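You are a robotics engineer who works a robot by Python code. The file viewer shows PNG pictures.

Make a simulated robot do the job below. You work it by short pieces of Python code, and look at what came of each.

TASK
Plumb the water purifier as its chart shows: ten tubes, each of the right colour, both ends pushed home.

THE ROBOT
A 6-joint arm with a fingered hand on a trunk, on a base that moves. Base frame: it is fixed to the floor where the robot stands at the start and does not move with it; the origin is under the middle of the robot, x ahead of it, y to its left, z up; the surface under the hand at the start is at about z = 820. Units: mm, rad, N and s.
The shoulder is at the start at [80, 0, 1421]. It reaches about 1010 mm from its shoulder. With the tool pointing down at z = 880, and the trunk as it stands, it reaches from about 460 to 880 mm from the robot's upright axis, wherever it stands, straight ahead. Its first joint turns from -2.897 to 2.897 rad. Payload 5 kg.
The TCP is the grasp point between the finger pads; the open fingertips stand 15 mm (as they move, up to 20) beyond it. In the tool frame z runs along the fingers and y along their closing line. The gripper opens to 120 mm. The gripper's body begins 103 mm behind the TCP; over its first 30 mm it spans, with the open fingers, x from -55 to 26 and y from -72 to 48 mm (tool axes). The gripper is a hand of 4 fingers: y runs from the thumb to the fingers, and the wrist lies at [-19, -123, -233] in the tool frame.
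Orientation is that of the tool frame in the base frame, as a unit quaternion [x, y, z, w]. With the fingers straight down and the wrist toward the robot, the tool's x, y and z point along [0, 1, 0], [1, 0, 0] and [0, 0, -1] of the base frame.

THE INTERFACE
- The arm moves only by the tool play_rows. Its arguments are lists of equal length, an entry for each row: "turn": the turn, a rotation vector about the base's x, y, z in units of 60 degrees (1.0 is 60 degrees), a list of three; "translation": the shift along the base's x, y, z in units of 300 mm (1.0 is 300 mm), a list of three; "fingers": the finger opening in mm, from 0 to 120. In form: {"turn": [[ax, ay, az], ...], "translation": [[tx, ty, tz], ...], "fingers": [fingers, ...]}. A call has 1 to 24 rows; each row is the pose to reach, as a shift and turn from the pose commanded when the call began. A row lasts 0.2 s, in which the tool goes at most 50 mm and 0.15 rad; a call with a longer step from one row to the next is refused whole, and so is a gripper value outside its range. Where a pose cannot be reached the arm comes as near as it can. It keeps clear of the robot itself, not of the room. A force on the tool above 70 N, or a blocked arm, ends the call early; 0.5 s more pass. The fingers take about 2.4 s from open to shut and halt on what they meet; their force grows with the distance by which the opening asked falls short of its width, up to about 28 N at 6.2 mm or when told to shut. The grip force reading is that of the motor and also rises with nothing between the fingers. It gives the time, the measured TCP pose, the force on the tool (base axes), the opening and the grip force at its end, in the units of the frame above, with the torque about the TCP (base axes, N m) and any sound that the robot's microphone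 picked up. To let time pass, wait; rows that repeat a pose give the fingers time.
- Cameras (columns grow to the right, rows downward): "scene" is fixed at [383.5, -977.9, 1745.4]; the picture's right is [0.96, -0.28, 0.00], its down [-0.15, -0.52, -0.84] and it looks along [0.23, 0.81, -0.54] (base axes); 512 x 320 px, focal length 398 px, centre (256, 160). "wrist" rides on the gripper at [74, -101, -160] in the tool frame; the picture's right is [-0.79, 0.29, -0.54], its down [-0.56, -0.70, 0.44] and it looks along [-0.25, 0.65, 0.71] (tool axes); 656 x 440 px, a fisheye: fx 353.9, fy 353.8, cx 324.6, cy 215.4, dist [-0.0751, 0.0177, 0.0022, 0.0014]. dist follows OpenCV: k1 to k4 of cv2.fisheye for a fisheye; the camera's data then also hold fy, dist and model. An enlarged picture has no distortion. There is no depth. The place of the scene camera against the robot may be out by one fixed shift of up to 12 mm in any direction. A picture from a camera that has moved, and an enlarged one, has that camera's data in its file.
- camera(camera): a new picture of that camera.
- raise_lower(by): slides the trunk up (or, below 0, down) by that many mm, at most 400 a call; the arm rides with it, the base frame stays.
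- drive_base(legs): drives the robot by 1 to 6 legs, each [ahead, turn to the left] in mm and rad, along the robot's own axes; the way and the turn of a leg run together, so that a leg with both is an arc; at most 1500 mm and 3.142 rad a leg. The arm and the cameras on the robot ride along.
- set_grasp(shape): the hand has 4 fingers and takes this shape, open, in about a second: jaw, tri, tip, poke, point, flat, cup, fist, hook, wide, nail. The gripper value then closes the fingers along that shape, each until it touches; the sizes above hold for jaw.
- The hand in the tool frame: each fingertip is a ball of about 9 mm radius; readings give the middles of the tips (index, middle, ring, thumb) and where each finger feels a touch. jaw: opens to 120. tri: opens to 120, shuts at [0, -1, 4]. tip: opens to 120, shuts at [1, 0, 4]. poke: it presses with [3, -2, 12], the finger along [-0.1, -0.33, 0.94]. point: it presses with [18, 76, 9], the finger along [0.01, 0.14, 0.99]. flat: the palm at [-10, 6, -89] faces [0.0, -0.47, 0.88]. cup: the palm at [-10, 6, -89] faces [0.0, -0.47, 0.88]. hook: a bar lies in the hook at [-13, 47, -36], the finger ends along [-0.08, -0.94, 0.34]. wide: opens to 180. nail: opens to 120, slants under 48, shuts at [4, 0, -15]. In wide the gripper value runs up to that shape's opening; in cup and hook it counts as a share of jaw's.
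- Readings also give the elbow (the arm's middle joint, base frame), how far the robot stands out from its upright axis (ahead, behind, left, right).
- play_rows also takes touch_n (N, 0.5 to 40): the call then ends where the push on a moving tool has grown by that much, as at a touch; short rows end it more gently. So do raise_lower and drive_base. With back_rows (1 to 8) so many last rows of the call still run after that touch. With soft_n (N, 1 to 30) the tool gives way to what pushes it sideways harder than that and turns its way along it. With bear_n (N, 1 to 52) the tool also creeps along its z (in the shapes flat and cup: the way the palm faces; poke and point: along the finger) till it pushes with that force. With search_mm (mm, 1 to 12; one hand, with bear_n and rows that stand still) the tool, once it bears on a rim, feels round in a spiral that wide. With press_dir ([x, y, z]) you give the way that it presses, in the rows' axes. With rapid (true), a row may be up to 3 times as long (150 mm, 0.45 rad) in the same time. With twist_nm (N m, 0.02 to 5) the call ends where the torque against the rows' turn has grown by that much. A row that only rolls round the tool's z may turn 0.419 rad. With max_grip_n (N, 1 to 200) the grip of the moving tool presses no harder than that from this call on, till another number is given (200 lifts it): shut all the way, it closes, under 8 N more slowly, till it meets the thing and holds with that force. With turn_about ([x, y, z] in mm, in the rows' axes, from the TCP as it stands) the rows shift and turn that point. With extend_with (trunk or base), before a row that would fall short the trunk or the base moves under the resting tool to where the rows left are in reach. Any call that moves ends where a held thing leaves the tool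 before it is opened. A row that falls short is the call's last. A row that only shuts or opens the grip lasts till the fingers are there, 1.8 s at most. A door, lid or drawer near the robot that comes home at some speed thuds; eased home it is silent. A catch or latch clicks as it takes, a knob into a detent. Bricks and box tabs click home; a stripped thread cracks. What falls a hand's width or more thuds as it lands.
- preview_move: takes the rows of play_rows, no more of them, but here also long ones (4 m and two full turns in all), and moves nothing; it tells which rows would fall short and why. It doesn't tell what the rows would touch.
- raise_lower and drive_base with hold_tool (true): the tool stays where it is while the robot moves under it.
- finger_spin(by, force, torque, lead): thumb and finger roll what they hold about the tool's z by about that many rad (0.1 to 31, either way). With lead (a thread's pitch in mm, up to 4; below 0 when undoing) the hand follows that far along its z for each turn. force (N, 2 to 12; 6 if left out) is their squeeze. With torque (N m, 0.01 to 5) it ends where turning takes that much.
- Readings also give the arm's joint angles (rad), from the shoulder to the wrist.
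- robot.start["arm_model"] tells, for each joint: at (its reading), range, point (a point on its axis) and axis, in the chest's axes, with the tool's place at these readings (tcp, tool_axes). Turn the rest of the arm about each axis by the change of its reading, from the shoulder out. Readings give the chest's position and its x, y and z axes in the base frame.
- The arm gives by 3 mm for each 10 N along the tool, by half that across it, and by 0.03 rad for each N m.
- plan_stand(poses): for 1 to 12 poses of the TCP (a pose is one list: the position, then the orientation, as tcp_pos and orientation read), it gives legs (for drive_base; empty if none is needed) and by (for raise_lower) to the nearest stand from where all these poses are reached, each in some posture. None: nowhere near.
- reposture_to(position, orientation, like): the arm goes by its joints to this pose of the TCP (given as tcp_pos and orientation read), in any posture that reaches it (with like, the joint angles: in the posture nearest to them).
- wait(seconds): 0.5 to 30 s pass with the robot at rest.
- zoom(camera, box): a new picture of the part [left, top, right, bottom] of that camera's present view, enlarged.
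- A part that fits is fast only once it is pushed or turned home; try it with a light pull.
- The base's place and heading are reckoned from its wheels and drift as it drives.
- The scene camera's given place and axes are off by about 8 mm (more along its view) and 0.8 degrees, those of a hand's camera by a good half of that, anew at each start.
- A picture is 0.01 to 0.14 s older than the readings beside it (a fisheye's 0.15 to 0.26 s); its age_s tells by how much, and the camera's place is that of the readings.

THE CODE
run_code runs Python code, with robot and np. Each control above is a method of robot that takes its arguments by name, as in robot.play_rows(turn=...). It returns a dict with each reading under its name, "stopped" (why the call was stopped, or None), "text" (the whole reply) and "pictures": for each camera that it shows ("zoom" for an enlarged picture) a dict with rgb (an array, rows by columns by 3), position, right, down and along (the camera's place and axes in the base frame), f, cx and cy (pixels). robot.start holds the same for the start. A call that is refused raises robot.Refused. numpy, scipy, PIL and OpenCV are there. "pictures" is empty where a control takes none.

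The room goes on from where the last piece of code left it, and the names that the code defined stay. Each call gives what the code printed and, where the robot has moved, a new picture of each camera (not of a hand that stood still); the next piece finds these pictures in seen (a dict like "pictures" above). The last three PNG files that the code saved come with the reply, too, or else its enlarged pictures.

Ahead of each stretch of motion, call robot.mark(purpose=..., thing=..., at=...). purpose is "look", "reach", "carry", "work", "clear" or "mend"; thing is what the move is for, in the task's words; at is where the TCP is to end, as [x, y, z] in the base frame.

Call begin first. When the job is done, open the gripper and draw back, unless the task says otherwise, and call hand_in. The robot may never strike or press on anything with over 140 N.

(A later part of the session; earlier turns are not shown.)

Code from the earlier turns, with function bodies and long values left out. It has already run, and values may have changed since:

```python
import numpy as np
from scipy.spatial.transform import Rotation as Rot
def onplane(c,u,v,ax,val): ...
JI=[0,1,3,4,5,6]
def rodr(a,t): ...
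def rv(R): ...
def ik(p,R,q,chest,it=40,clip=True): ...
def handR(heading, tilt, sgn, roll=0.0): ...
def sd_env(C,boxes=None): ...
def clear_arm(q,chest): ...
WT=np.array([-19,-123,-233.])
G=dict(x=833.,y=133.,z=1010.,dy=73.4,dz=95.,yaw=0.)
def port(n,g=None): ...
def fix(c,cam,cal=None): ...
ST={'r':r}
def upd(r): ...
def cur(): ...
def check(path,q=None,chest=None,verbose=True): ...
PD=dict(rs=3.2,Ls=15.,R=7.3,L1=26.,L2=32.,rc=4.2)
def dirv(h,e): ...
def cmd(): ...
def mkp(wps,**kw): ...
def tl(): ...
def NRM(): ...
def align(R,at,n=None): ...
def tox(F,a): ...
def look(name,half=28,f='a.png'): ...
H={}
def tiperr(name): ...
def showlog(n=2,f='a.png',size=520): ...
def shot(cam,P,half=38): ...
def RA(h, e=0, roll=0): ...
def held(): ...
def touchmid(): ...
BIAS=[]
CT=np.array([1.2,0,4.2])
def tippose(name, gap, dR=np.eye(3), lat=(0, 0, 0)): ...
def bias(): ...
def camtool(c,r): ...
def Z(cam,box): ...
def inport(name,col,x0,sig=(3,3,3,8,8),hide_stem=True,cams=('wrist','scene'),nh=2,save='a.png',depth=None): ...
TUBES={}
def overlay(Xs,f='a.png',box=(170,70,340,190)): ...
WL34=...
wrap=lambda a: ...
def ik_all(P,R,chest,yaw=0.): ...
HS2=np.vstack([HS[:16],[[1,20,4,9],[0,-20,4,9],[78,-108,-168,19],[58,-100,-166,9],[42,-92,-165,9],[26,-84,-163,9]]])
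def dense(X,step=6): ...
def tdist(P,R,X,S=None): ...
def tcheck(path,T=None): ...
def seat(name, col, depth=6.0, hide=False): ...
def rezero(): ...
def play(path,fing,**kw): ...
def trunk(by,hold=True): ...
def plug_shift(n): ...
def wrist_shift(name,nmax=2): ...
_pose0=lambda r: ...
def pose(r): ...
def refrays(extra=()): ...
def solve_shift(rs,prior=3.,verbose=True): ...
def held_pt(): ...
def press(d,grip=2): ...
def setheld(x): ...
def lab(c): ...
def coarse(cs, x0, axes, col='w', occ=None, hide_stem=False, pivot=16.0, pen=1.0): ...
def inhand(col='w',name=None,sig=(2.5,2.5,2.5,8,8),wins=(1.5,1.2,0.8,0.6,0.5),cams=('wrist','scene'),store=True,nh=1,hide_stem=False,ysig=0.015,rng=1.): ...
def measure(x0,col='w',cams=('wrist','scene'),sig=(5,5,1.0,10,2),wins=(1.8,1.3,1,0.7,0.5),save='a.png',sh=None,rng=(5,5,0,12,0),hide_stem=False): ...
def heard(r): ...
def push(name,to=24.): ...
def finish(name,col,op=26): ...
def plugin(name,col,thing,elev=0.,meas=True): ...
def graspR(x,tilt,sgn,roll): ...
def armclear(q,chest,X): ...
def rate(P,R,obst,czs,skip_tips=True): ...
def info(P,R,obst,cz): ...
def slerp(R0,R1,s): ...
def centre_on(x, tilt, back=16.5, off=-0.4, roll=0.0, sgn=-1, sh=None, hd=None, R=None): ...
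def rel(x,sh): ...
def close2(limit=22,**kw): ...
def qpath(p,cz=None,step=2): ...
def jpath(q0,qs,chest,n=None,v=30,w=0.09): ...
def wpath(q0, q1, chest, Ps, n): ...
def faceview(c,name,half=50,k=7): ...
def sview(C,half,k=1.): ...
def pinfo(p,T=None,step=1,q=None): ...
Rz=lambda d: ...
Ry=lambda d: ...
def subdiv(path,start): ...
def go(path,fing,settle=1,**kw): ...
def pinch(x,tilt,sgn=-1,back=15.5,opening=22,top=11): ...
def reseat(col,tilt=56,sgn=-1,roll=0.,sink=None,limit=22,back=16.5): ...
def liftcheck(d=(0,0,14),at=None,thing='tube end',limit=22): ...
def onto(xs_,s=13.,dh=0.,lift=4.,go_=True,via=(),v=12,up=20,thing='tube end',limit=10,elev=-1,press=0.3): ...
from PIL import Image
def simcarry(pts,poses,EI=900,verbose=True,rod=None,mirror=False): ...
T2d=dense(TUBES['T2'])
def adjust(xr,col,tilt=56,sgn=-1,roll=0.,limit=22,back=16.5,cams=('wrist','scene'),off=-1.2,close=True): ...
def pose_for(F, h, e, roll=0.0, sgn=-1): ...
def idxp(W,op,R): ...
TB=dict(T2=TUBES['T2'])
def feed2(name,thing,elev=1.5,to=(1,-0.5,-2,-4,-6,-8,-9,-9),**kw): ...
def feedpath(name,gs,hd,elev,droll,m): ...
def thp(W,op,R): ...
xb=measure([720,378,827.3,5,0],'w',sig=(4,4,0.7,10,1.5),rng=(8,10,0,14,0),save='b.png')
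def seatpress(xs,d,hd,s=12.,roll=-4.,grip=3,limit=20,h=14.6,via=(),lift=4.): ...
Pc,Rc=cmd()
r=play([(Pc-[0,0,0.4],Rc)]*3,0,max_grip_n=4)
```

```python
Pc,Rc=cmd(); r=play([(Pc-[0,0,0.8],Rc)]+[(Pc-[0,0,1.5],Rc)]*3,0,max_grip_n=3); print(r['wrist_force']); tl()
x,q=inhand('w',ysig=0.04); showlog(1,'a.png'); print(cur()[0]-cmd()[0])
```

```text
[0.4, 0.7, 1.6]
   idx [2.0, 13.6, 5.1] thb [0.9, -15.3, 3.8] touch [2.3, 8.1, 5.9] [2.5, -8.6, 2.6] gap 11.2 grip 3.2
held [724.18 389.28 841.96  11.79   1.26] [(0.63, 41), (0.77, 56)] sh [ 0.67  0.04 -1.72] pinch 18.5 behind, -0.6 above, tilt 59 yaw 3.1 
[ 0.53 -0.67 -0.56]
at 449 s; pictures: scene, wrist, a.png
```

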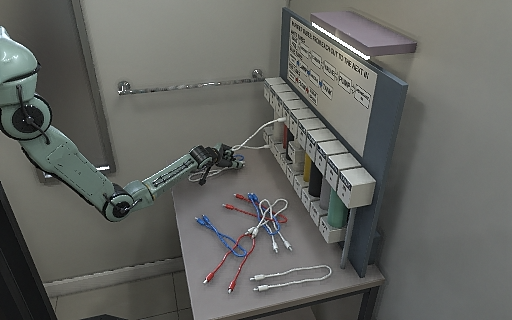

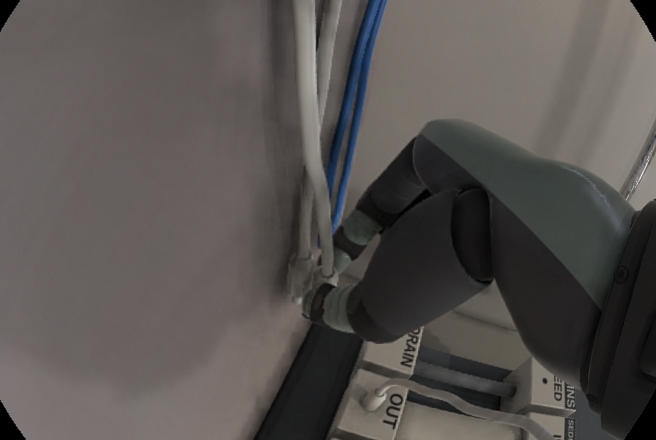

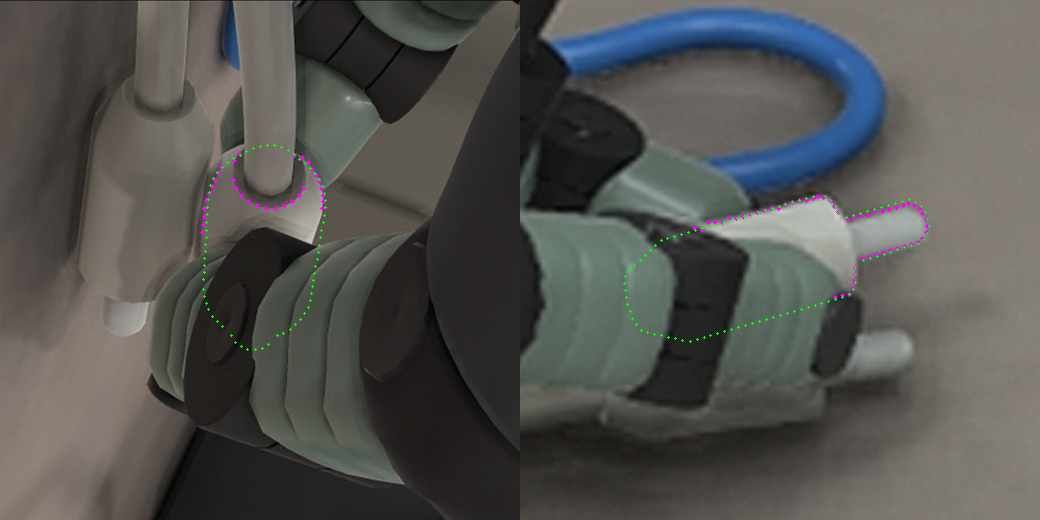

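```python
Pc,Rc=cmd(); robot.mark(purpose='carry',thing='white tube end for SEDIMENT IN',at=[806,383,1112])
r=play([(Pc+[0,0,0.5],Rc),(Pc+[0,0,2],Rc),(Pc+[0,0,8],Rc),(Pc+[0,0,14],Rc),(Pc+[0,0,15],Rc)],0,max_grip_n=20); tl()
x,q=inhand('w',ysig=0.04); showlog(1,'a.png')
for ro in (-82,-78,-74,-66,-58):
    print(ro,[round(np.linalg.norm(P+R@WT-[80,0,1335])) for P,R in (pose_for([825,379,1110],2,-3,ro),pose_for([841,379,1110],1,-3,ro),pose_for([857,379,1110],0,-3,ro))])
```

```text
idx [2.0, 13.6, 5.1] thb [0.1, -15.3, 5.0] touch [1.4, 7.3, 4.7] [1.1, -8.6, 4.2] gap 9.5 grip 8.7
held [724.05 388.21 856.42   8.69   0.85] [(0.72, 46), (0.8, 49)] sh [-0.77 -0.37 -1.03] pinch 17.9 behind, 0.8 above, tilt 60 yaw -0.1 
-82 [730, 746, 762]
-78 [724, 739, 755]
-74 [716, 732, 748]
-66 [702, 717, 733]
-58 [687, 703, 718]
at 450 s; pictures: scene, wrist, a.png
```

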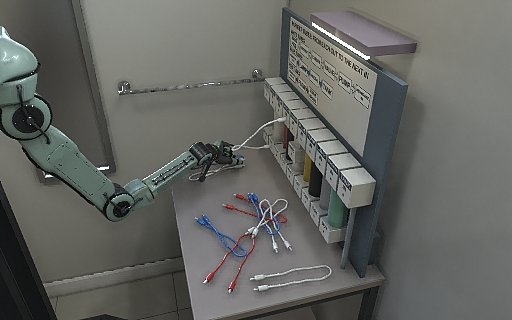

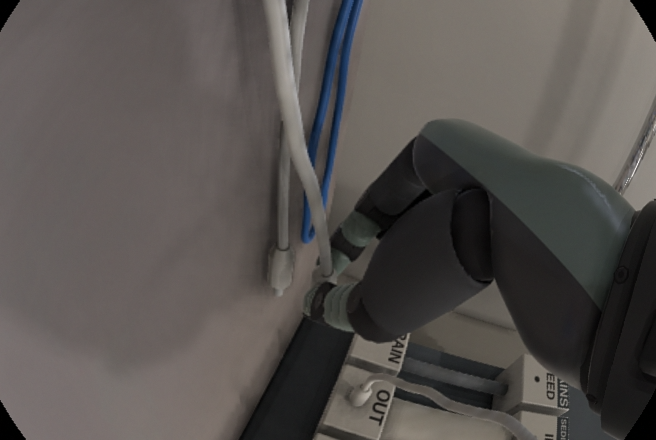

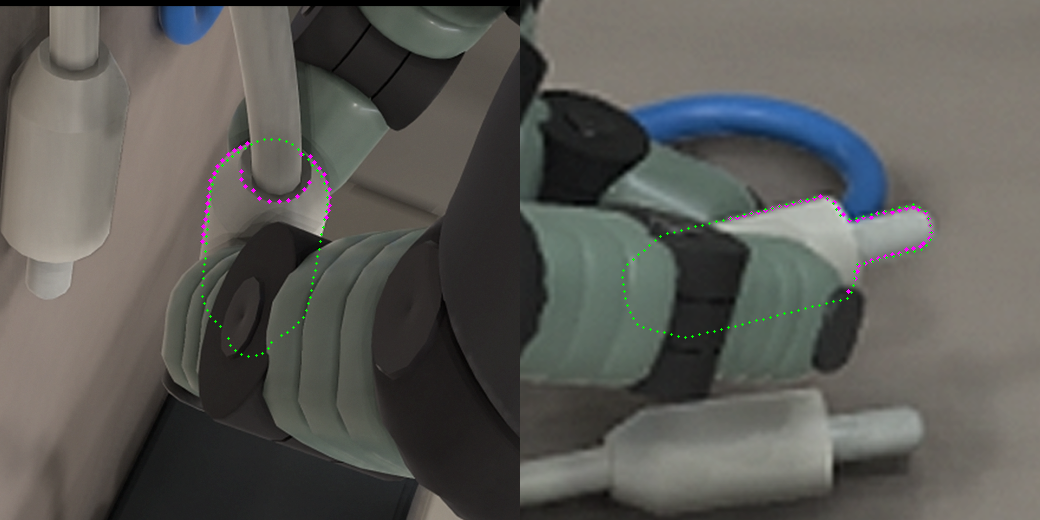

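```python
way=[([718,390,878],5,0,-42),([712,390,915],3,0,-76),([715,388,1010],2,-1,-84),([745,384,1105],2,-2,-83),([800,380,1111],2,-2,-79),([824,379,1110],2,-2,-78)]
w=[pose_for(*a) for a in way]; w[-1]+=(0.55,)
p=mkp(w,v=38,w=0.135); ck=check(p); tcheck(p,TB)
r=go(p,0,max_grip_n=22); tl(); print(r['stopped'],r['time'])
if held(): x,q=inhand('w','t1',ysig=0.05); showlog(1,'a.png')
```

```text
rows 19 bad [] margin 0.35 jump 0.16 |q6|min 0.76 hand 31 (4, 0) arm 48 qend [-0.74  1.12  0.78 -0.69 -1.48 -1.91]
  tubes: ['T2 35 (row 0, ball 13, [658. 287. 977.])']
   idx [1.8, 13.4, 3.5] thb [2.2, -14.2, 4.0] touch [3.7, 6.7, 5.1] [2.6, -7.6, 4.5] gap 10.6 grip 10.1
None 454.4
held [ 824.92  377.52 1109.44   -0.55   -1.87] [(0.78, 40), (0.93, 83)] sh [ 0.   -0.18  1.88] pinch 17.9 behind, 1.9 above, tilt 62 yaw -1.0 ('tip-port', array([-7.42, -1.83, -1.12]))
at 454 s; pictures: scene, wrist, a.png
```

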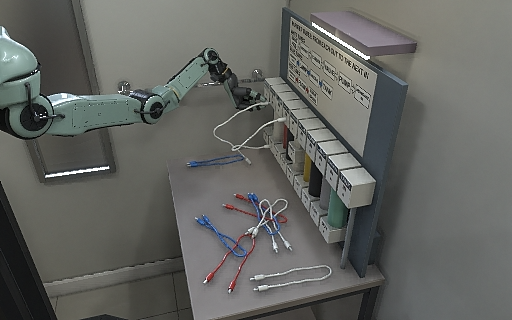

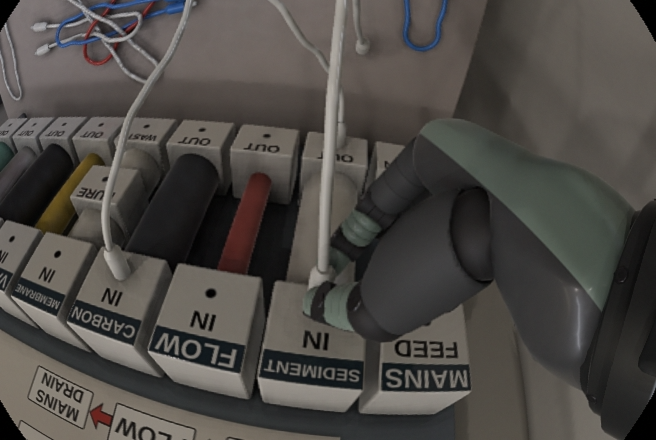

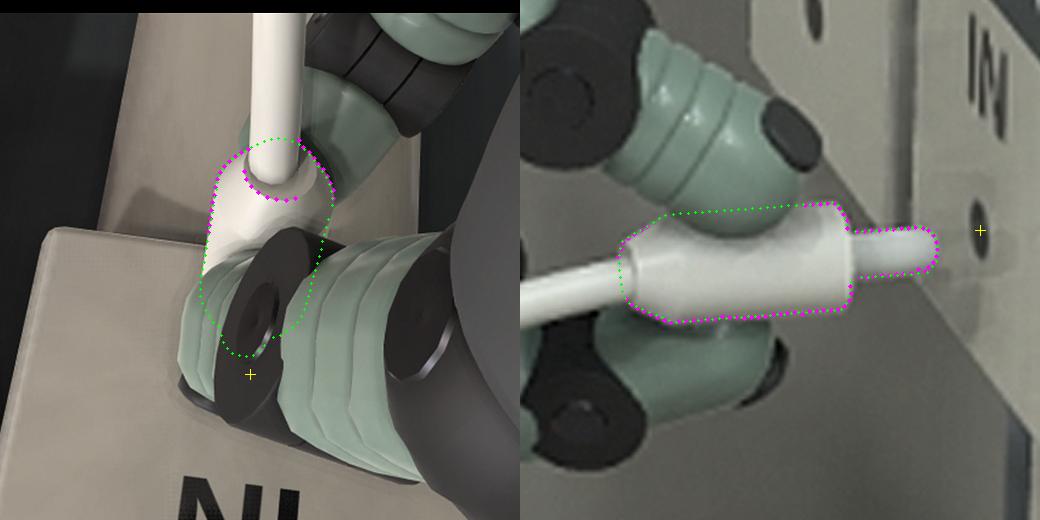

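```python
def Dof(p): ch=np.array(ST['r']['chest position'])+[80,0,0]; return max(np.linalg.norm(P+R@WT-ch) for P,R in p)
def feedpath(name,gs,hd,elev,droll,m):
    Pc,Rc=cmd(); Rt=H['dR']@Rc; e0=Pc+H['b']+Rt@(H['Ft']+PD['Ls']*H['at'])-port(name); n=dirv(hd,elev); v=rv(align(Rt,H['at'],n)@Rt.T); p=[]
    for i,g in enumerate(gs):
        s=min(1,(i+1)/m); p.append(tippose(name,g,rodr(n,np.radians(droll)*(i+1)/len(gs))@Rot.from_rotvec(s*v).as_matrix(),(e0-(e0@NRM())*NRM())*(1-s)))
    return p
def feed3(name,thing,hd=0.25,elev=0.5,droll=0,gs=(5,3,1.2,-0.5,-2.5,-5,-7.5,-9,-9),m=2,**kw):
    for dr in (droll,droll+4,droll+8,droll+14):
        p=feedpath(name,gs,hd,elev,dr,m)
        if Dof(p)<743: break
    print('droll',dr,'D',Dof(p))
    robot.mark(purpose='work',thing=thing,at=(p[-1][0]+H['b']+5*NRM()).round().tolist())
    r=play(p,0,**kw); e=cur()[0]-cmd()[0]-H['b']; print(' fed: lag',e,'F',r['wrist_force'],r['stopped'],heard(r),r['time']); tl(); return r
r=feed3('t1','white tube end into SEDIMENT IN',hd=1,droll=4)
x,sh=inport('t1','w',tox(port('t1')-7*NRM(),NRM())); rel(x,sh)
```

```text
droll 4 D 716.9631040586089
 fed: lag [-3.12  0.28  0.51] F [-3.6, -0.8, 0.1] None [] 456.7
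   idx [5.4, 12.6, 4.8] thb [-1.4, -14.4, 3.4] touch [5.1, 7.2, 4.7] [2.2, -7.0, 3.4] gap 8.9 grip 22.0
inport [ 837.9   378.53 1110.6     4.8    -1.95] [(0.44, 54, 0.21), (0.92, 62, -0.01)] sd [0.09 0.12 0.09 0.37 0.31] sh [0.   0.96 1.11] depth 5.5
  tips: 17.4 behind, -0.0 to +y, 5.0 above; tilt 59 yaw 2
at 457 s; pictures: scene, wrist, a.png
```

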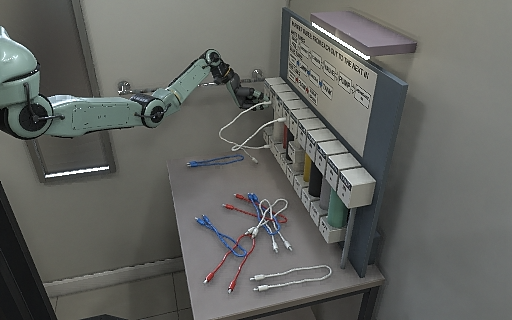

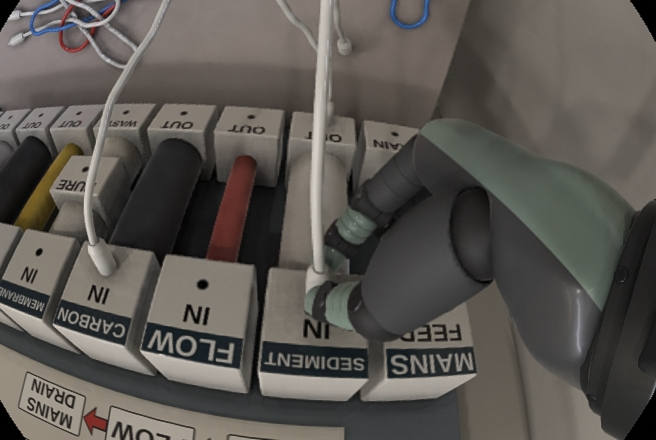

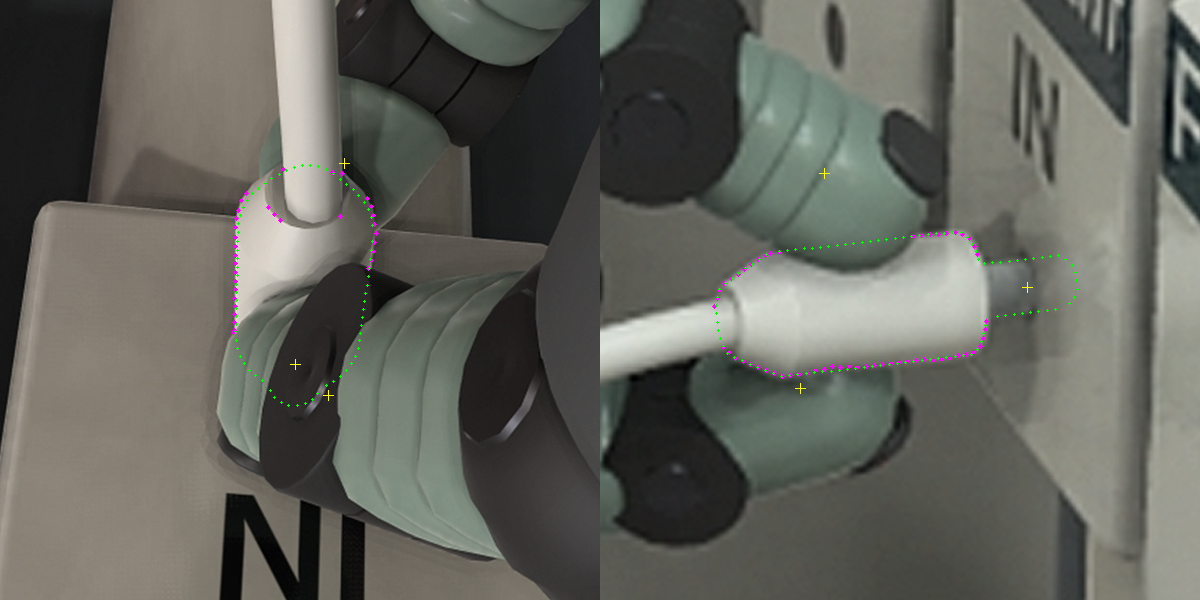

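```python
def recentre(name,depth,tilt=59,roll=None,back=17,off=-0.7,el=2.5,op=18.5):
    a=dirv(np.degrees(G['yaw']),el); F=port(name)-(PD['Ls']-depth)*a; Pc,Rc=cmd(); Rt=H['dR']@Rc
    if roll is None:
        R0=graspR(tox(F,a),tilt,-1,0); y=Rt[:,1]; roll=np.degrees(np.arctan2(np.cross(R0[:,1],y)@a,R0[:,1]@y))
    Rn=graspR(tox(F,a),tilt,-1,roll); up=np.cross(a,Rn[:,1]); up*=np.sign(-up@Rn[:,2])
    Pn=F-back*a+off*up-Rn@CT-H['b']; Rn=H['dR'].T@Rn
    p=mkp([(Pn,Rn)],v=3.5,w=0.08); BIAS.clear(); print('roll',roll,'D',Dof(p))
    r=play([(Pc-NRM()*1.0,Rc)]+p+p[-1:],op); tl(); return tox(F,a)
x0=recentre('t1',5.5,roll=-68)
x,sh=inport('t1','w',x0); o=rel(x,sh)
```

```text
roll -68 D 715.7668315119766
   idx [0.9, 19.4, 4.7] thb [0.4, -19.0, 3.4] touch None None gap 19.3 grip 0.0
inport [ 838.66  378.92 1108.92    0.99    7.81] [(0.83, 52, 0.18), (0.88, 59, 0.01)] sd [0.08 0.13 0.11 0.35 0.28] sh [ 0.   -1.03  0.8 ] depth 6.2
  tips: 18.3 behind, -1.5 to +y, 0.3 above; tilt 56 yaw -5
at 460 s; pictures: scene, wrist, a.png
```

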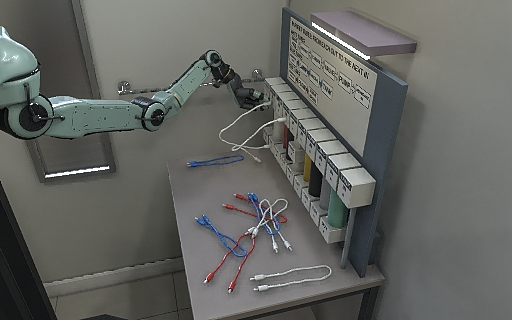

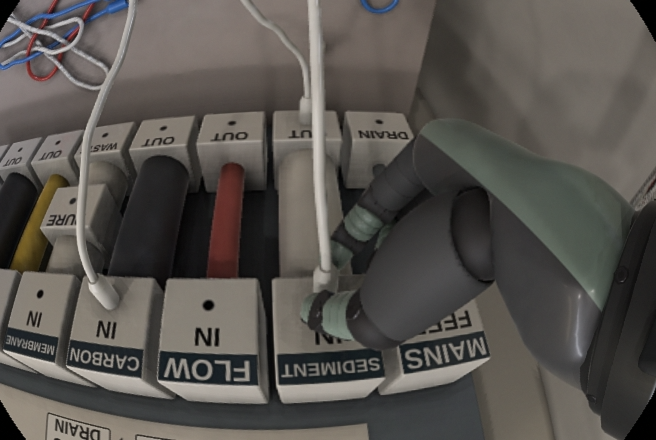

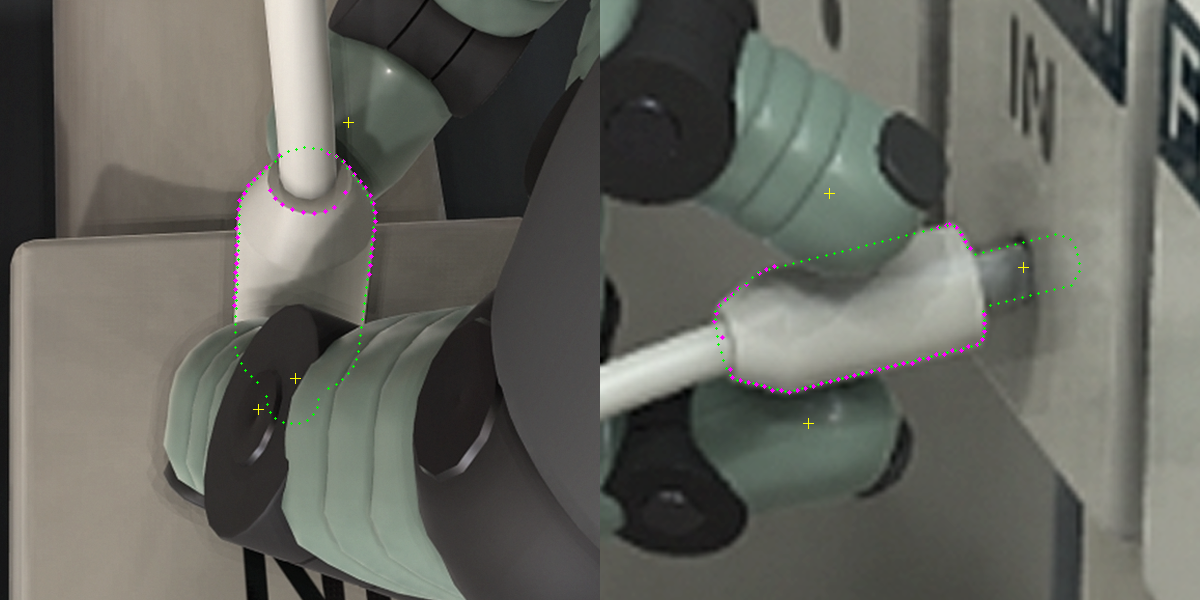

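```python
def reclose(name,x,sh,back=17.5,off=-0.7,limit=22):
    depth=PD['Ls']-(port(name)-x[:3])@dirv(x[3],x[4]); a=dirv(np.degrees(G['yaw']),1.0); F=port(name)-(PD['Ls']-depth)*a
    P,R=cur(); Pc,Rc=cmd(); up=np.cross(a,R[:,1]); up*=np.sign(-up@R[:,2]); up/=np.linalg.norm(up); d=F-back*a+off*up-(P+sh+R@CT); print(' corr',d)
    if np.linalg.norm(d)>0.8: play([(Pc+d,Rc)]*2,18.5)
    r=play([cmd()]*2,0,max_grip_n=limit); tl(); P,R=cur(); H['Ft']=R.T@(F-P-sh); H['at']=R.T@a; H['b']=P+sh-cmd()[0]; H['dR']=R@cmd()[1].T; return depth
def push2(name,depth,to=24.,step=3.5):
    Pc,Rc=cmd(); L=to-depth; n=int(np.ceil(L/step)); p=[(Pc+NRM()*L*(k+1)/n,Rc) for k in range(n)]+[(Pc+NRM()*L,Rc)]*2; print(' D',Dof(p))
    r=play(p,0); F=np.array(r.get('mean force') or r['wrist_force'])
    print(' push',tiperr(name),'F',F,r['stopped'],heard(r)); tl(); return any('snap' in l or 'click' in l for l in heard(r))
d=reclose('t1',x,sh)
if held():
    ok=push2('t1',d); print(ok); look('t1')
```

```text
corr [0.62 0.42 1.58]
   idx [3.1, 13.1, 4.7] thb [-1.1, -14.7, 3.4] touch [3.0, 7.0, 4.4] [0.9, -8.3, 4.3] gap 9.5 grip 10.0
 D 726.1855069412686
 push [16.43  4.54 -0.33] F [-14.53   0.47   0.1 ] None ['heard: snap']
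   idx [2.1, 12.1, 4.3] thb [2.4, -14.9, 2.0] touch [2.3, 7.4, 4.7] [2.3, -8.3, 2.7] gap 9.6 grip 21.7
True
at 464 s; pictures: scene, wrist, a.png
```

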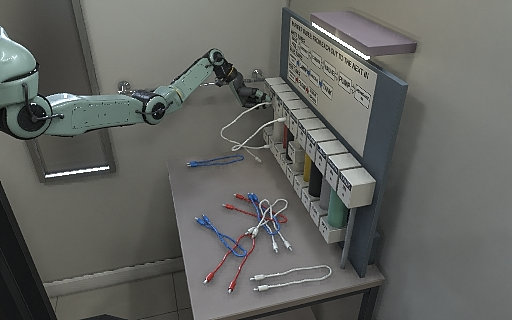

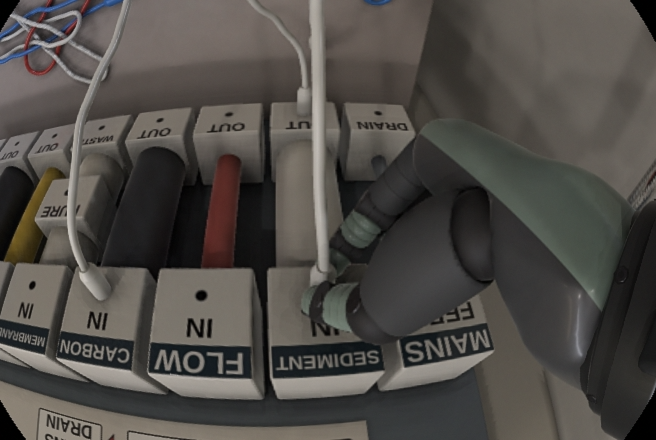

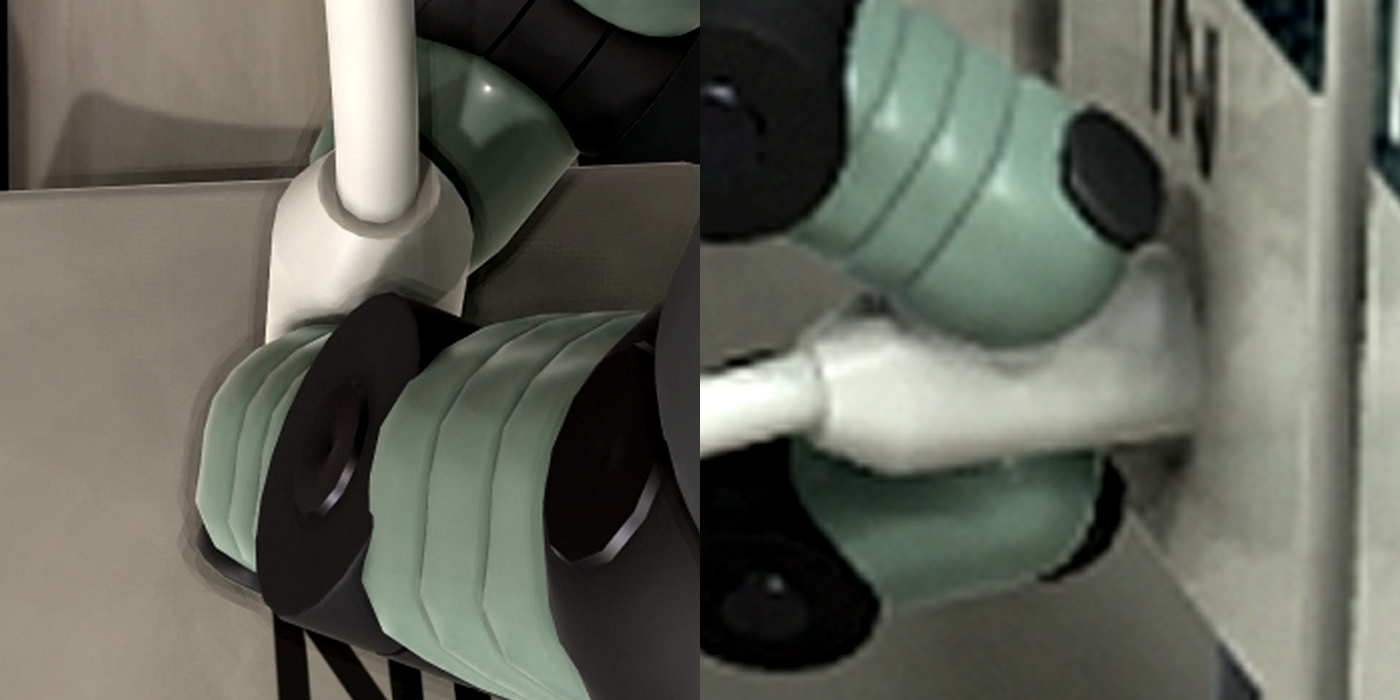

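```python
r=finish('t1','w'); tl(); print(r['time'])
Image.fromarray(sview([740,400,930],150)).save('c.png')
c=fix(robot.camera(camera='wrist')['pictures']['wrist'],'wrist'); Image.fromarray(c['rgb']).save('w.png')
```

```text
pull F [3.52, -2.34, 0.09] moved [-1.2  0.4 -0.3]
   idx [0.9, 22.6, 5.5] thb [-0.6, -23.5, 3.3] touch None None gap 27.2 grip 0.1
466.9
at 467 s; pictures: scene, wrist, c.png, w.png
```

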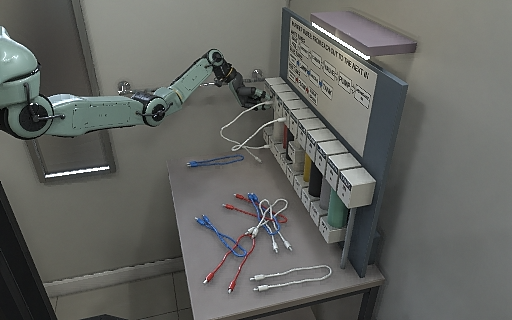

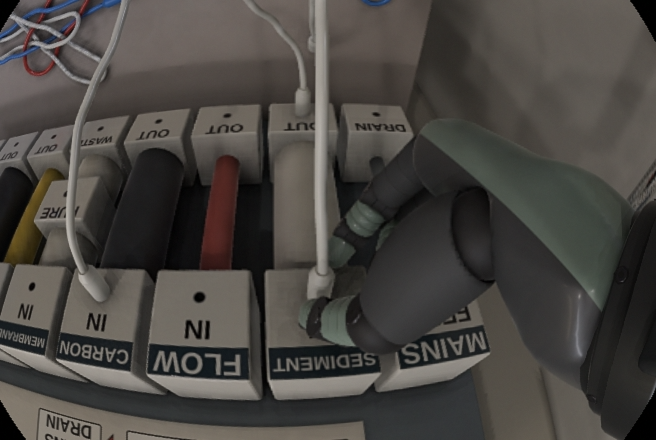

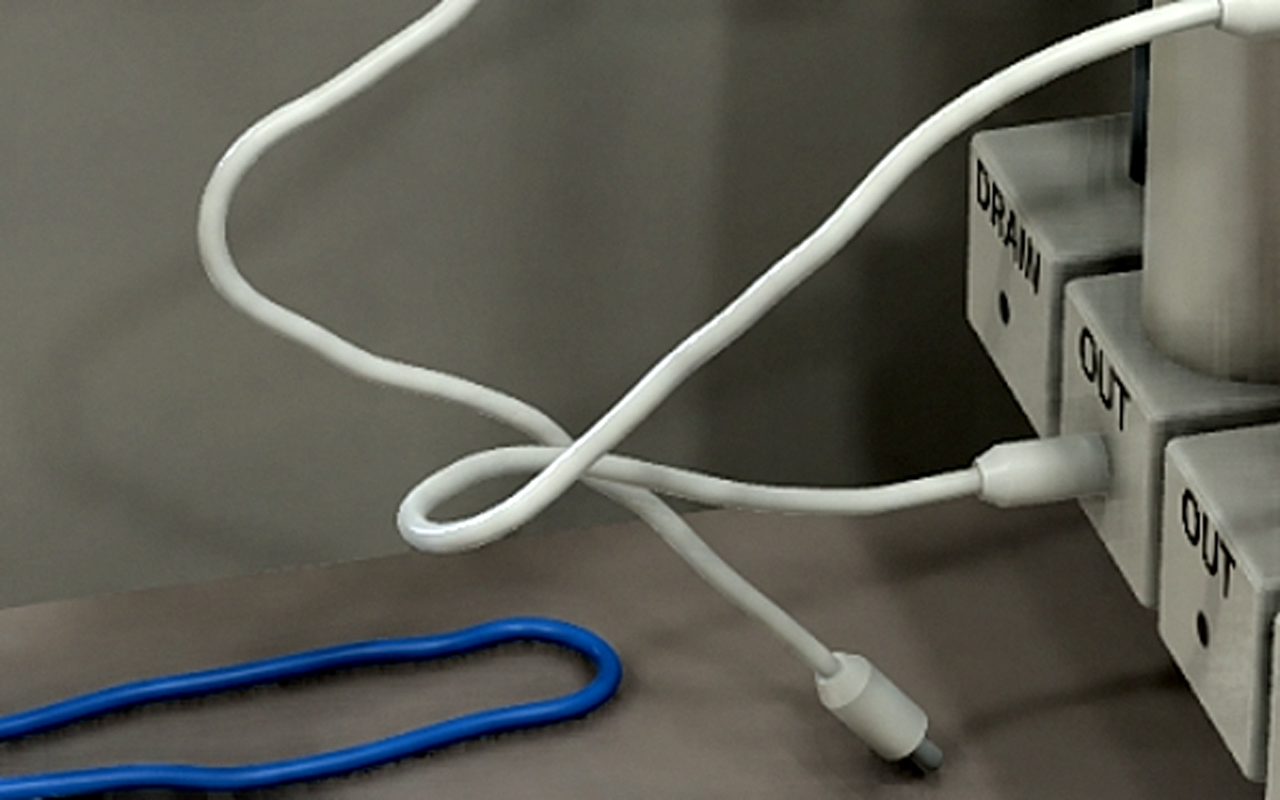

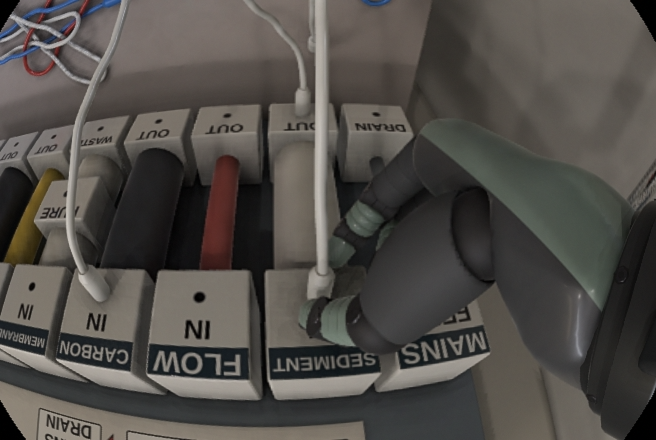

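```python
cs_=shot('scene',np.array([740,400,930.]),150)
for uv in ((905/2.5,740/2.5),(930/2.5,757/2.5)): print(onplane(cs_,*uv,2,830.),onplane(cs_,*uv,2,824.))
sh=solve_shift(refrays())
xh=measure([792,374,831,-12,-45],'w',sig=(4,4,3,12,10),rng=(6,8,6,15,10),sh=sh,save='a.png')
```

```text
[803.88 393.77 830.  ] [806.54 402.68 824.  ]
[807.61 384.95 830.  ] [810.3  393.81 824.  ]
 shift [ 0.94 -0.27  0.91] sd [0.51 0.28 0.51] [('t2', 0.2), ('t3', 0.5), ('b0', 0.2), ('b1', 0.2), ('b2', 0.1), ('b3', 0.2)]
plug [792.11 379.68 829.66 -19.12 -36.83] [(0.19, 95), (0.27, 104)] sd [0.22 0.15 0.28 0.65 0.46]
at 467 s; pictures: a.png
```

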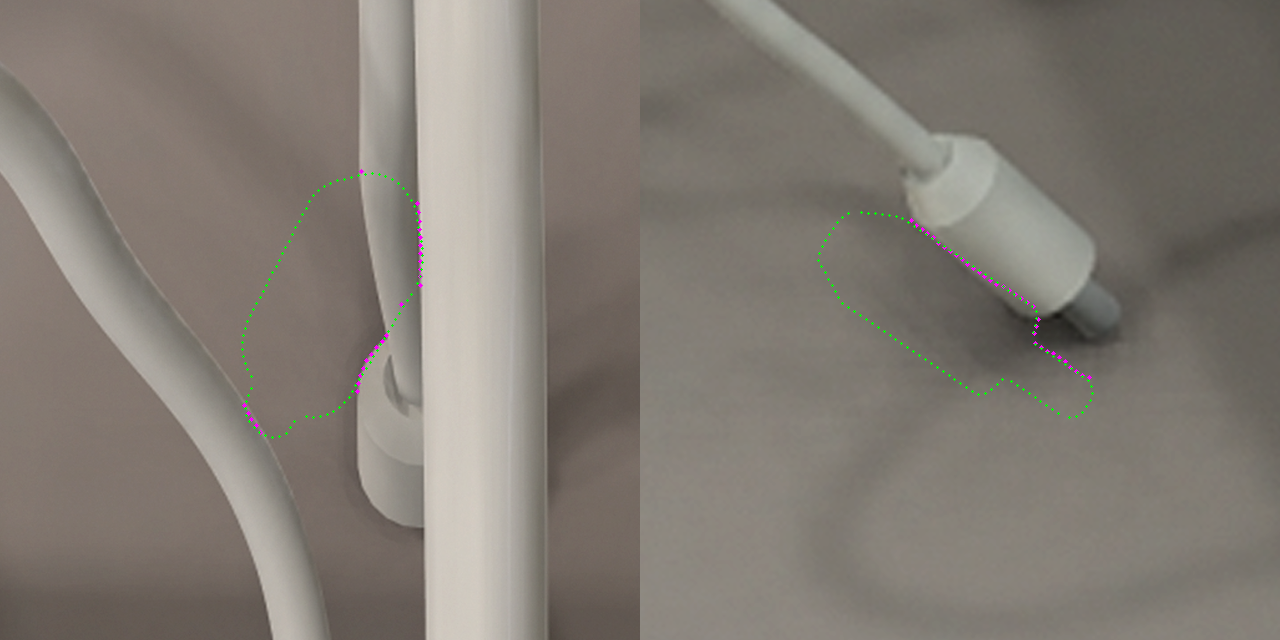

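```python
xh=measure([803,392,831.5,5,-52],'w',sig=(4,4,2,12,10),rng=(4,4,3,12,8),sh=sh,save='a.png')
rod,out=simcarry(WL34,[((700,379,1000),0,0,-70),((800,379,1110),0,0,-70),((846,379,1110),0,0,-70)],verbose=False)
Xh=rod.solve((846,379,1110),RA(0,0,-70),end=(xh[:3],rod.Rs[-1]),it=200).copy(); print(tox(Xh[-1],rod.Rs[-1][:,0]))
overlay([Xh,TUBES['T2']],'b.png')
```

```text
plug [803.1  394.49 831.88   6.08 -50.3 ] [(0.45, 76), (0.89, 91)] sd [0.07 0.15 0.11 0.38 0.14]
[803.12 394.49 831.83   6.96 -52.85]
at 467 s; pictures: a.png, b.png
```

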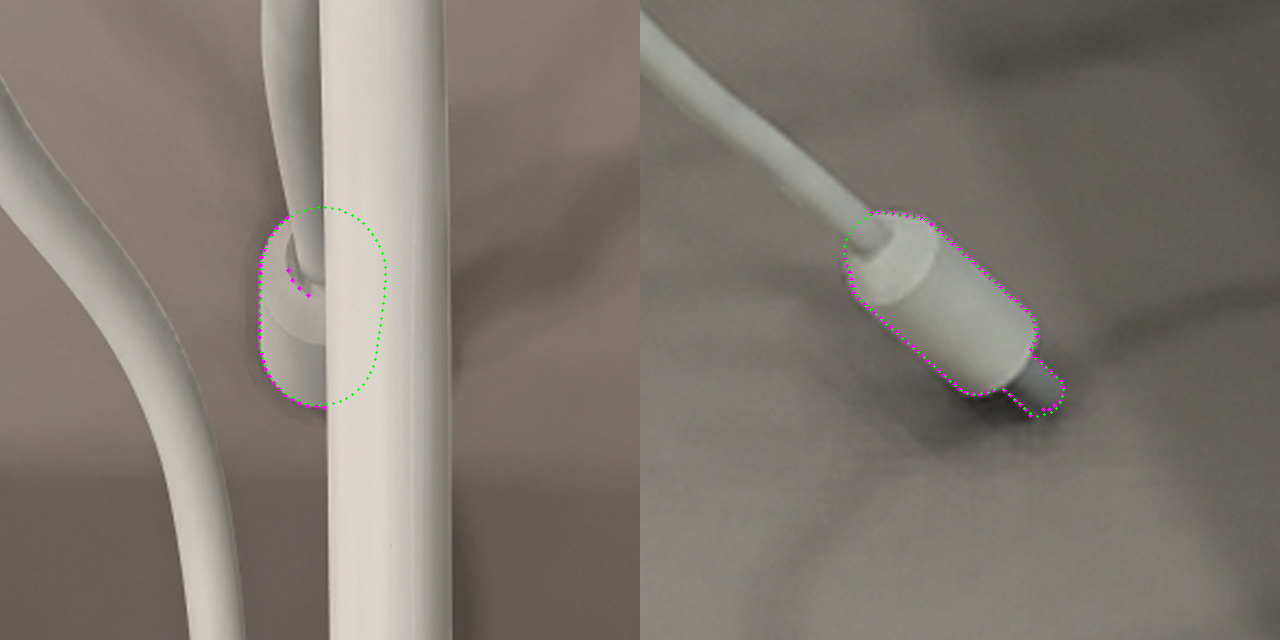

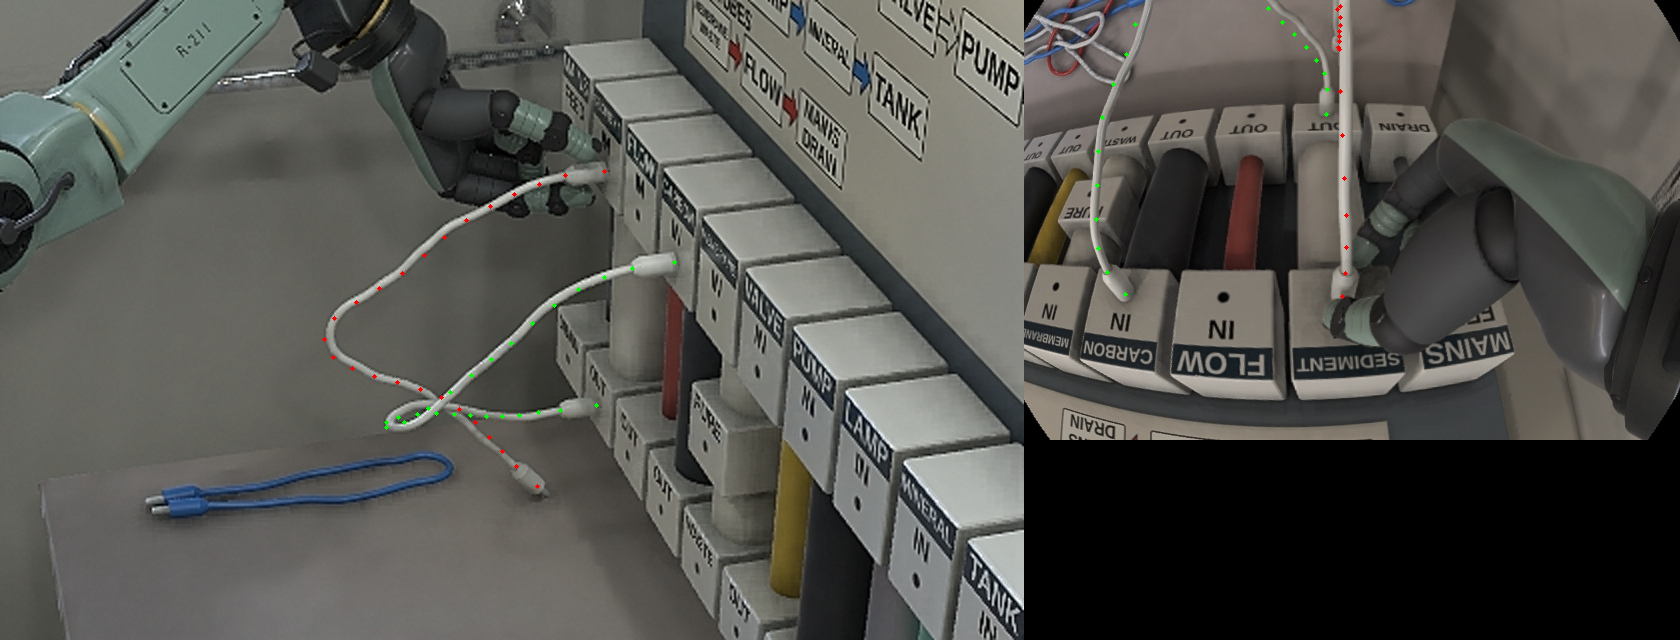

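```python
TUBES['T1h']=Xh[:-3]; ob=np.r_[dense(Xh[:-4]),T2d]
x0=tox(port('t0')+10*NRM(),NRM())
for cz in (1335,1270,1200):
    for ro in (105,120,135,150):
        R=graspR(xh,62,-1,ro); P=xh[:3]-17*dirv(*xh[3:])-R@CT; print('pick',cz,ro,(P+R@WT).round(),info(P,R,ob,cz))
    for ro in (90,105,120,135):
        R=graspR(x0,62,-1,ro); P=x0[:3]-17*NRM()-R@CT; print('  t0',cz,ro,(P+R@WT).round(),info(P-[10,0,0],R,T2d,cz),'D %.0f'%np.linalg.norm(P+R@WT-[80,0,cz]))
```

```text
pick 1335 105 [559. 275. 902.] env 3(17) tube -8(2) 0.67 [ 0.94 -1.77 -0.21  2.33] | 0.90 [ 0.94  1.37  0.21 -0.81] arm 26/73
pick 1335 120 [540. 316. 889.] env 4(17) tube -3(2) 0.44 [ 0.84 -1.79 -0.48  2.57] | 0.81 [ 0.84  1.35  0.48 -0.57] arm 14/97
pick 1335 135 [529. 361. 885.] env 3(15) tube 7(2) 0.23 [ 0.67 -1.75 -0.74  2.77] | 0.63 [ 0.67  1.39  0.74 -0.37] arm 10/97
pick 1335 150 [528. 407. 888.] env 1(9) tube 17(2) no ik
  t0 1335 90 [639. 326. 987.] env 9(17) tube -16(15) -0.23 [ 0.71 -3.09 -0.76  3.08] | 0.68 [ 0.71  0.05  0.76 -0.06] arm 112/-4 D 735
  t0 1335 105 [639. 362. 958.] env 9(17) tube 9(15) no ik D 766
  t0 1335 120 [639. 405. 939.] env 9(17) tube 47(15) no ik D 796
  t0 1335 135 [639. 451. 932.] env 9(17) tube 70(13) no ik D 824
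pick 1270 105 [559. 275. 902.] env 3(17) tube -8(2) 1.15 [ 1.19 -0.88 -0.27  1.42] | 0.60 [ 1.19  2.26  0.27 -1.72] arm 26/73
pick 1270 120 [540. 316. 889.] env 4(17) tube -3(2) 0.93 [ 1.12 -1.35 -0.48  2.07] | 1.07 [ 1.12  1.79  0.48 -1.07] arm 14/98
pick 1270 135 [529. 361. 885.] env 3(15) tube 7(2) 0.61 [ 1.   -1.47 -0.73  2.39] | 0.97 [ 1.    1.68  0.73 -0.75] arm 10/97
pick 1270 150 [528. 407. 888.] env 1(9) tube 17(2) 0.36 [ 0.82 -1.47 -0.97  2.64] | 0.79 [ 0.82  1.67  0.97 -0.5 ] arm 13/99
  t0 1270 90 [639. 326. 987.] env 9(17) tube -16(15) -0.21 [ 0.96 -3.08 -0.54  3.06] | 0.93 [ 0.96  0.07  0.54 -0.08] arm 112/-4 D 707
  t0 1270 105 [639. 362. 958.] env 9(17) tube 9(15) -0.06 [ 0.7  -2.85 -0.85  3.06] | 0.67 [ 0.7   0.29  0.85 -0.08] arm 83/22 D 736
  t0 1270 120 [639. 405. 939.] env 9(17) tube 47(15) no ik D 766
  t0 1270 135 [639. 451. 932.] env 9(17) tube 70(13) no ik D 794
pick 1200 105 [559. 275. 902.] env 3(17) tube -8(2) 1.19 [ 1.38 -0.52 -0.42  1.04] | 0.24 [ 1.38  2.62  0.42 -2.1 ] arm 5/73
pick 1200 120 [540. 316. 889.] env 4(17) tube -3(2) 1.24 [ 1.32 -1.02 -0.56  1.69] | 0.74 [ 1.32  2.12  0.56 -1.45] arm -1/98
pick 1200 135 [529. 361. 885.] env 3(15) tube 7(2) 0.91 [ 1.22 -1.24 -0.78  2.09] | 0.97 [ 1.22  1.9   0.78 -1.05] arm 1/97
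pick 1200 150 [528. 407. 888.] env 1(9) tube 17(2) 0.63 [ 1.08 -1.32 -1.01  2.37] | 1.00 [ 1.08  1.82  1.01 -0.77] arm 13/99
  t0 1200 90 [639. 326. 987.] env 9(17) tube -16(15) -0.18 [ 1.13 -3.04 -0.35  3.02] | 1.09 [ 1.13  0.1   0.35 -0.12] arm 65/-4 D 682
  t0 1200 105 [639. 362. 958.] env 9(17) tube 9(15) 0.05 [ 0.94 -2.78 -0.64  2.96] | 0.91 [ 0.94  0.37  0.64 -0.19] arm 71/22 D 709
  t0 1200 120 [639. 405. 939.] env 9(17) tube 47(15) -0.05 [ 0.68 -2.63 -0.94  3.05] | 0.64 [ 0.68  0.51  0.94 -0.09] arm 64/60 D 738
  t0 1200 135 [639. 451. 932.] env 9(17) tube 70(13) no ik D 767
at 467 s; pictures: none, as the robot has not moved
```

```python
CZ=1258; chz=np.array([0,0,CZ])
def hang_pose(x,tilt,roll,back=17.5,off=-0.8):
    R=graspR(x,tilt,-1,roll); a=dirv(x[3],x[4]); up=np.cross(a,R[:,1]); up*=np.sign(-up@R[:,2]); up/=np.linalg.norm(up)
    return x[:3]-back*a+off*up-R@CT,R,up
for t,ro in ((62,112),(66,112),(66,120),(70,120),(70,128)):
    P,R,up=hang_pose(xh,t,ro); print(t,ro,(P+R@WT).round(),info(P,R,ob,CZ),up)
Pk,Rk,upk=hang_pose(xh,66,116)
Pc,Rc=cmd(); TB=dict(T2=TUBES['T2'],T1h=Xh[2:-3])
p1=mkp([(Pc-Rc[:,2]*25,Rc,0.6),(Pc-Rc[:,2]*70,Rc),(np.array([620,425,1110.]),slerp(Rc,handR(0,60,-1,-20),0.6))],v=42,w=0.12); check(p1); tcheck(p1,TB)
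q=np.array(ST['r']['joint angles'])
for P,R in p1: q,ok=ik(P,R,q,ST['r']['chest position'])
Ppre=Pk+upk*30+[-130,0,32]; q1=ik_all(Ppre,Rk,chz)[1]; print(q,q1,Ppre)
p2=wpath(q,q1,chz,[p1[-1][0]-[0,0,77],(570,400,985),(590,375,900),Ppre],18)
qq=q.copy()
for k,(P,R) in enumerate(p2):
    qq,ok=ik(P,R,qq,chz,it=80); print(k,ok,P.round(),qq[JI],'arm %.0f env %.0f'%(clear_arm(qq,chz),(sd_env(HS2[:,:3]@R.T+P)-HS2[:,3]).min()),[round(tdist(P,R,dense(X))[0]) for X in TB.values()])
```

```text
62 112 [549. 294. 896.] env 4(17) tube -8(2) 1.16 [ 1.2  -1.09 -0.37  1.71] | 0.81 [ 1.2   2.05  0.37 -1.43] arm 20/84 [-0.19 -0.95 -0.24]
66 112 [546. 307. 906.] env 4(17) tube -14(2) 1.17 [ 1.21 -1.06 -0.46  1.63] | 0.78 [ 1.21  2.08  0.46 -1.51] arm 30/82 [-0.19 -0.95 -0.24]
66 120 [538. 329. 901.] env 5(17) tube -10(2) 1.11 [ 1.16 -1.22 -0.57  1.89] | 0.94 [ 1.16  1.92  0.57 -1.25] arm 26/86 [-0.29 -0.9  -0.32]
70 120 [538. 342. 912.] env 5(17) tube -16(2) 1.13 [ 1.16 -1.18 -0.65  1.81] | 0.90 [ 1.16  1.96  0.65 -1.33] arm 36/77 [-0.29 -0.9  -0.32]
70 128 [534. 363. 911.] env 6(17) tube -11(2) 1.01 [ 1.1  -1.25 -0.76  1.99] | 0.97 [ 1.1   1.89  0.76 -1.15] arm 35/77 [-0.39 -0.83 -0.39]
rows 9 bad [] margin 0.31 jump 0.18 |q6|min 1.38 hand 26 (0, 8) arm 117 qend [-0.88  0.7   1.74 -0.42 -1.7  -1.59]
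  tubes: ['T1h 16 (row 1, ball 16, [ 797.  379. 1106.])']
[-0.88  0.7   0.    1.74 -0.42 -1.7  -1.59] [-0.73  0.15  0.    1.73  2.15  0.73 -1.6 ] [652.17 363.33 870.95]
0 True [ 615.  422. 1028.] [-0.85  0.62  1.86 -0.34 -1.62 -1.59] arm 154 env 102 [121, 32]
1 True [ 608.  419. 1022.] [-0.82  0.53  1.96 -0.24 -1.52 -1.59] arm 152 env 116 [117, 29]
2 True [ 601.  415. 1015.] [-0.78  0.44  2.04 -0.11 -1.41 -1.59] arm 152 env 132 [113, 27]
3 True [ 592.  411. 1006.] [-0.73  0.35  2.1   0.03 -1.28 -1.59] arm 153 env 149 [110, 27]
4 True [583. 406. 997.] [-0.68  0.26  2.13  0.18 -1.13 -1.59] arm 152 env 145 [107, 33]
5 True [573. 401. 988.] [-0.63  0.18  2.14  0.34 -0.98 -1.59] arm 147 env 117 [106, 42]
6 True [572. 397. 975.] [-0.58  0.12  2.1   0.51 -0.82 -1.59] arm 133 env 88 [103, 47]
7 True [576. 393. 960.] [-0.55  0.07  2.04  0.69 -0.65 -1.6 ] arm 110 env 61 [102, 53]
8 True [580. 388. 944.] [-0.54  0.03  1.98  0.87 -0.49 -1.6 ] arm 83 env 39 [104, 52]
9 True [583. 384. 929.] [-0.55  0.    1.91  1.04 -0.32 -1.6 ] arm 56 env 27 [94, 45]
10 True [587. 379. 914.] [-0.58 -0.01  1.86  1.22 -0.15 -1.6 ] arm 34 env 25 [82, 47]
11 True [590. 375. 900.] [-0.62 -0.02  1.81  1.34  0.01 -1.55] arm 22 env 16 [73, 51]
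12 True [603. 372. 894.] [-0.66 -0.    1.78  1.55  0.16 -1.6 ] arm 19 env 12 [61, 43]
13 True [616. 370. 888.] [-0.69  0.03  1.75  1.71  0.3  -1.6 ] arm 20 env 13 [56, 40]
14 True [627. 368. 883.] [-0.71  0.06  1.74  1.84  0.44 -1.6 ] arm 26 env 19 [55, 36]
15 True [637. 366. 878.] [-0.72  0.09  1.73  1.97  0.55 -1.6 ] arm 34 env 27 [51, 37]
16 True [645. 365. 874.] [-0.73  0.12  1.73  2.07  0.65 -1.6 ] arm 43 env 30 [43, 42]
17 True [652. 363. 871.] [-0.73  0.15  1.73  2.15  0.73 -1.6 ] arm 53 env 28 [39, 46]
at 467 s; pictures: none, as the robot has not moved
```

```python
robot.mark(purpose='clear',thing='plugged tube end',at=[620,425,1110])
r=go(p1,22,settle=0); print(r['stopped'],r['time'])
Ppre=Pk+upk*30+[-130,0,46]
robot.mark(purpose='reach',thing='free end of the white tube',at=Pk.round().tolist())
r=upd(robot.raise_lower(by=CZ-ST['r']['chest position'][2])); rezero(); print(r['tcp_pos'],r['chest position'],r['time'])
chz=np.array(r['chest position']); q=np.array(r['joint angles']); q1=ik_all(Ppre,Rk,chz)[1]
p2=wpath(q,q1,chz,[cur()[0],(572,402,1000),(585,378,925),Ppre],21)
print(max(np.linalg.norm(rv(b[1]@a[1].T)) for a,b in zip(p2[:-1],p2[1:])))
r=go(p2,21,settle=1); print(r['stopped'],r['time'],r['joint angles'],q1,r['chest position'])
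```

```text
None 469.1
[621.1, 424.8, 1029.3] [-0.3, 0.6, 1258.4] 470.6
0.19020135051875076
None 477.8 [-0.728, 0.154, 0.0, 1.754, 2.192, 0.742, -1.644] [-0.73  0.16  0.    1.76  2.19  0.75 -1.65] [-0.1, 0.7, 1258.4]
at 478 s; pictures: scene, wrist
```

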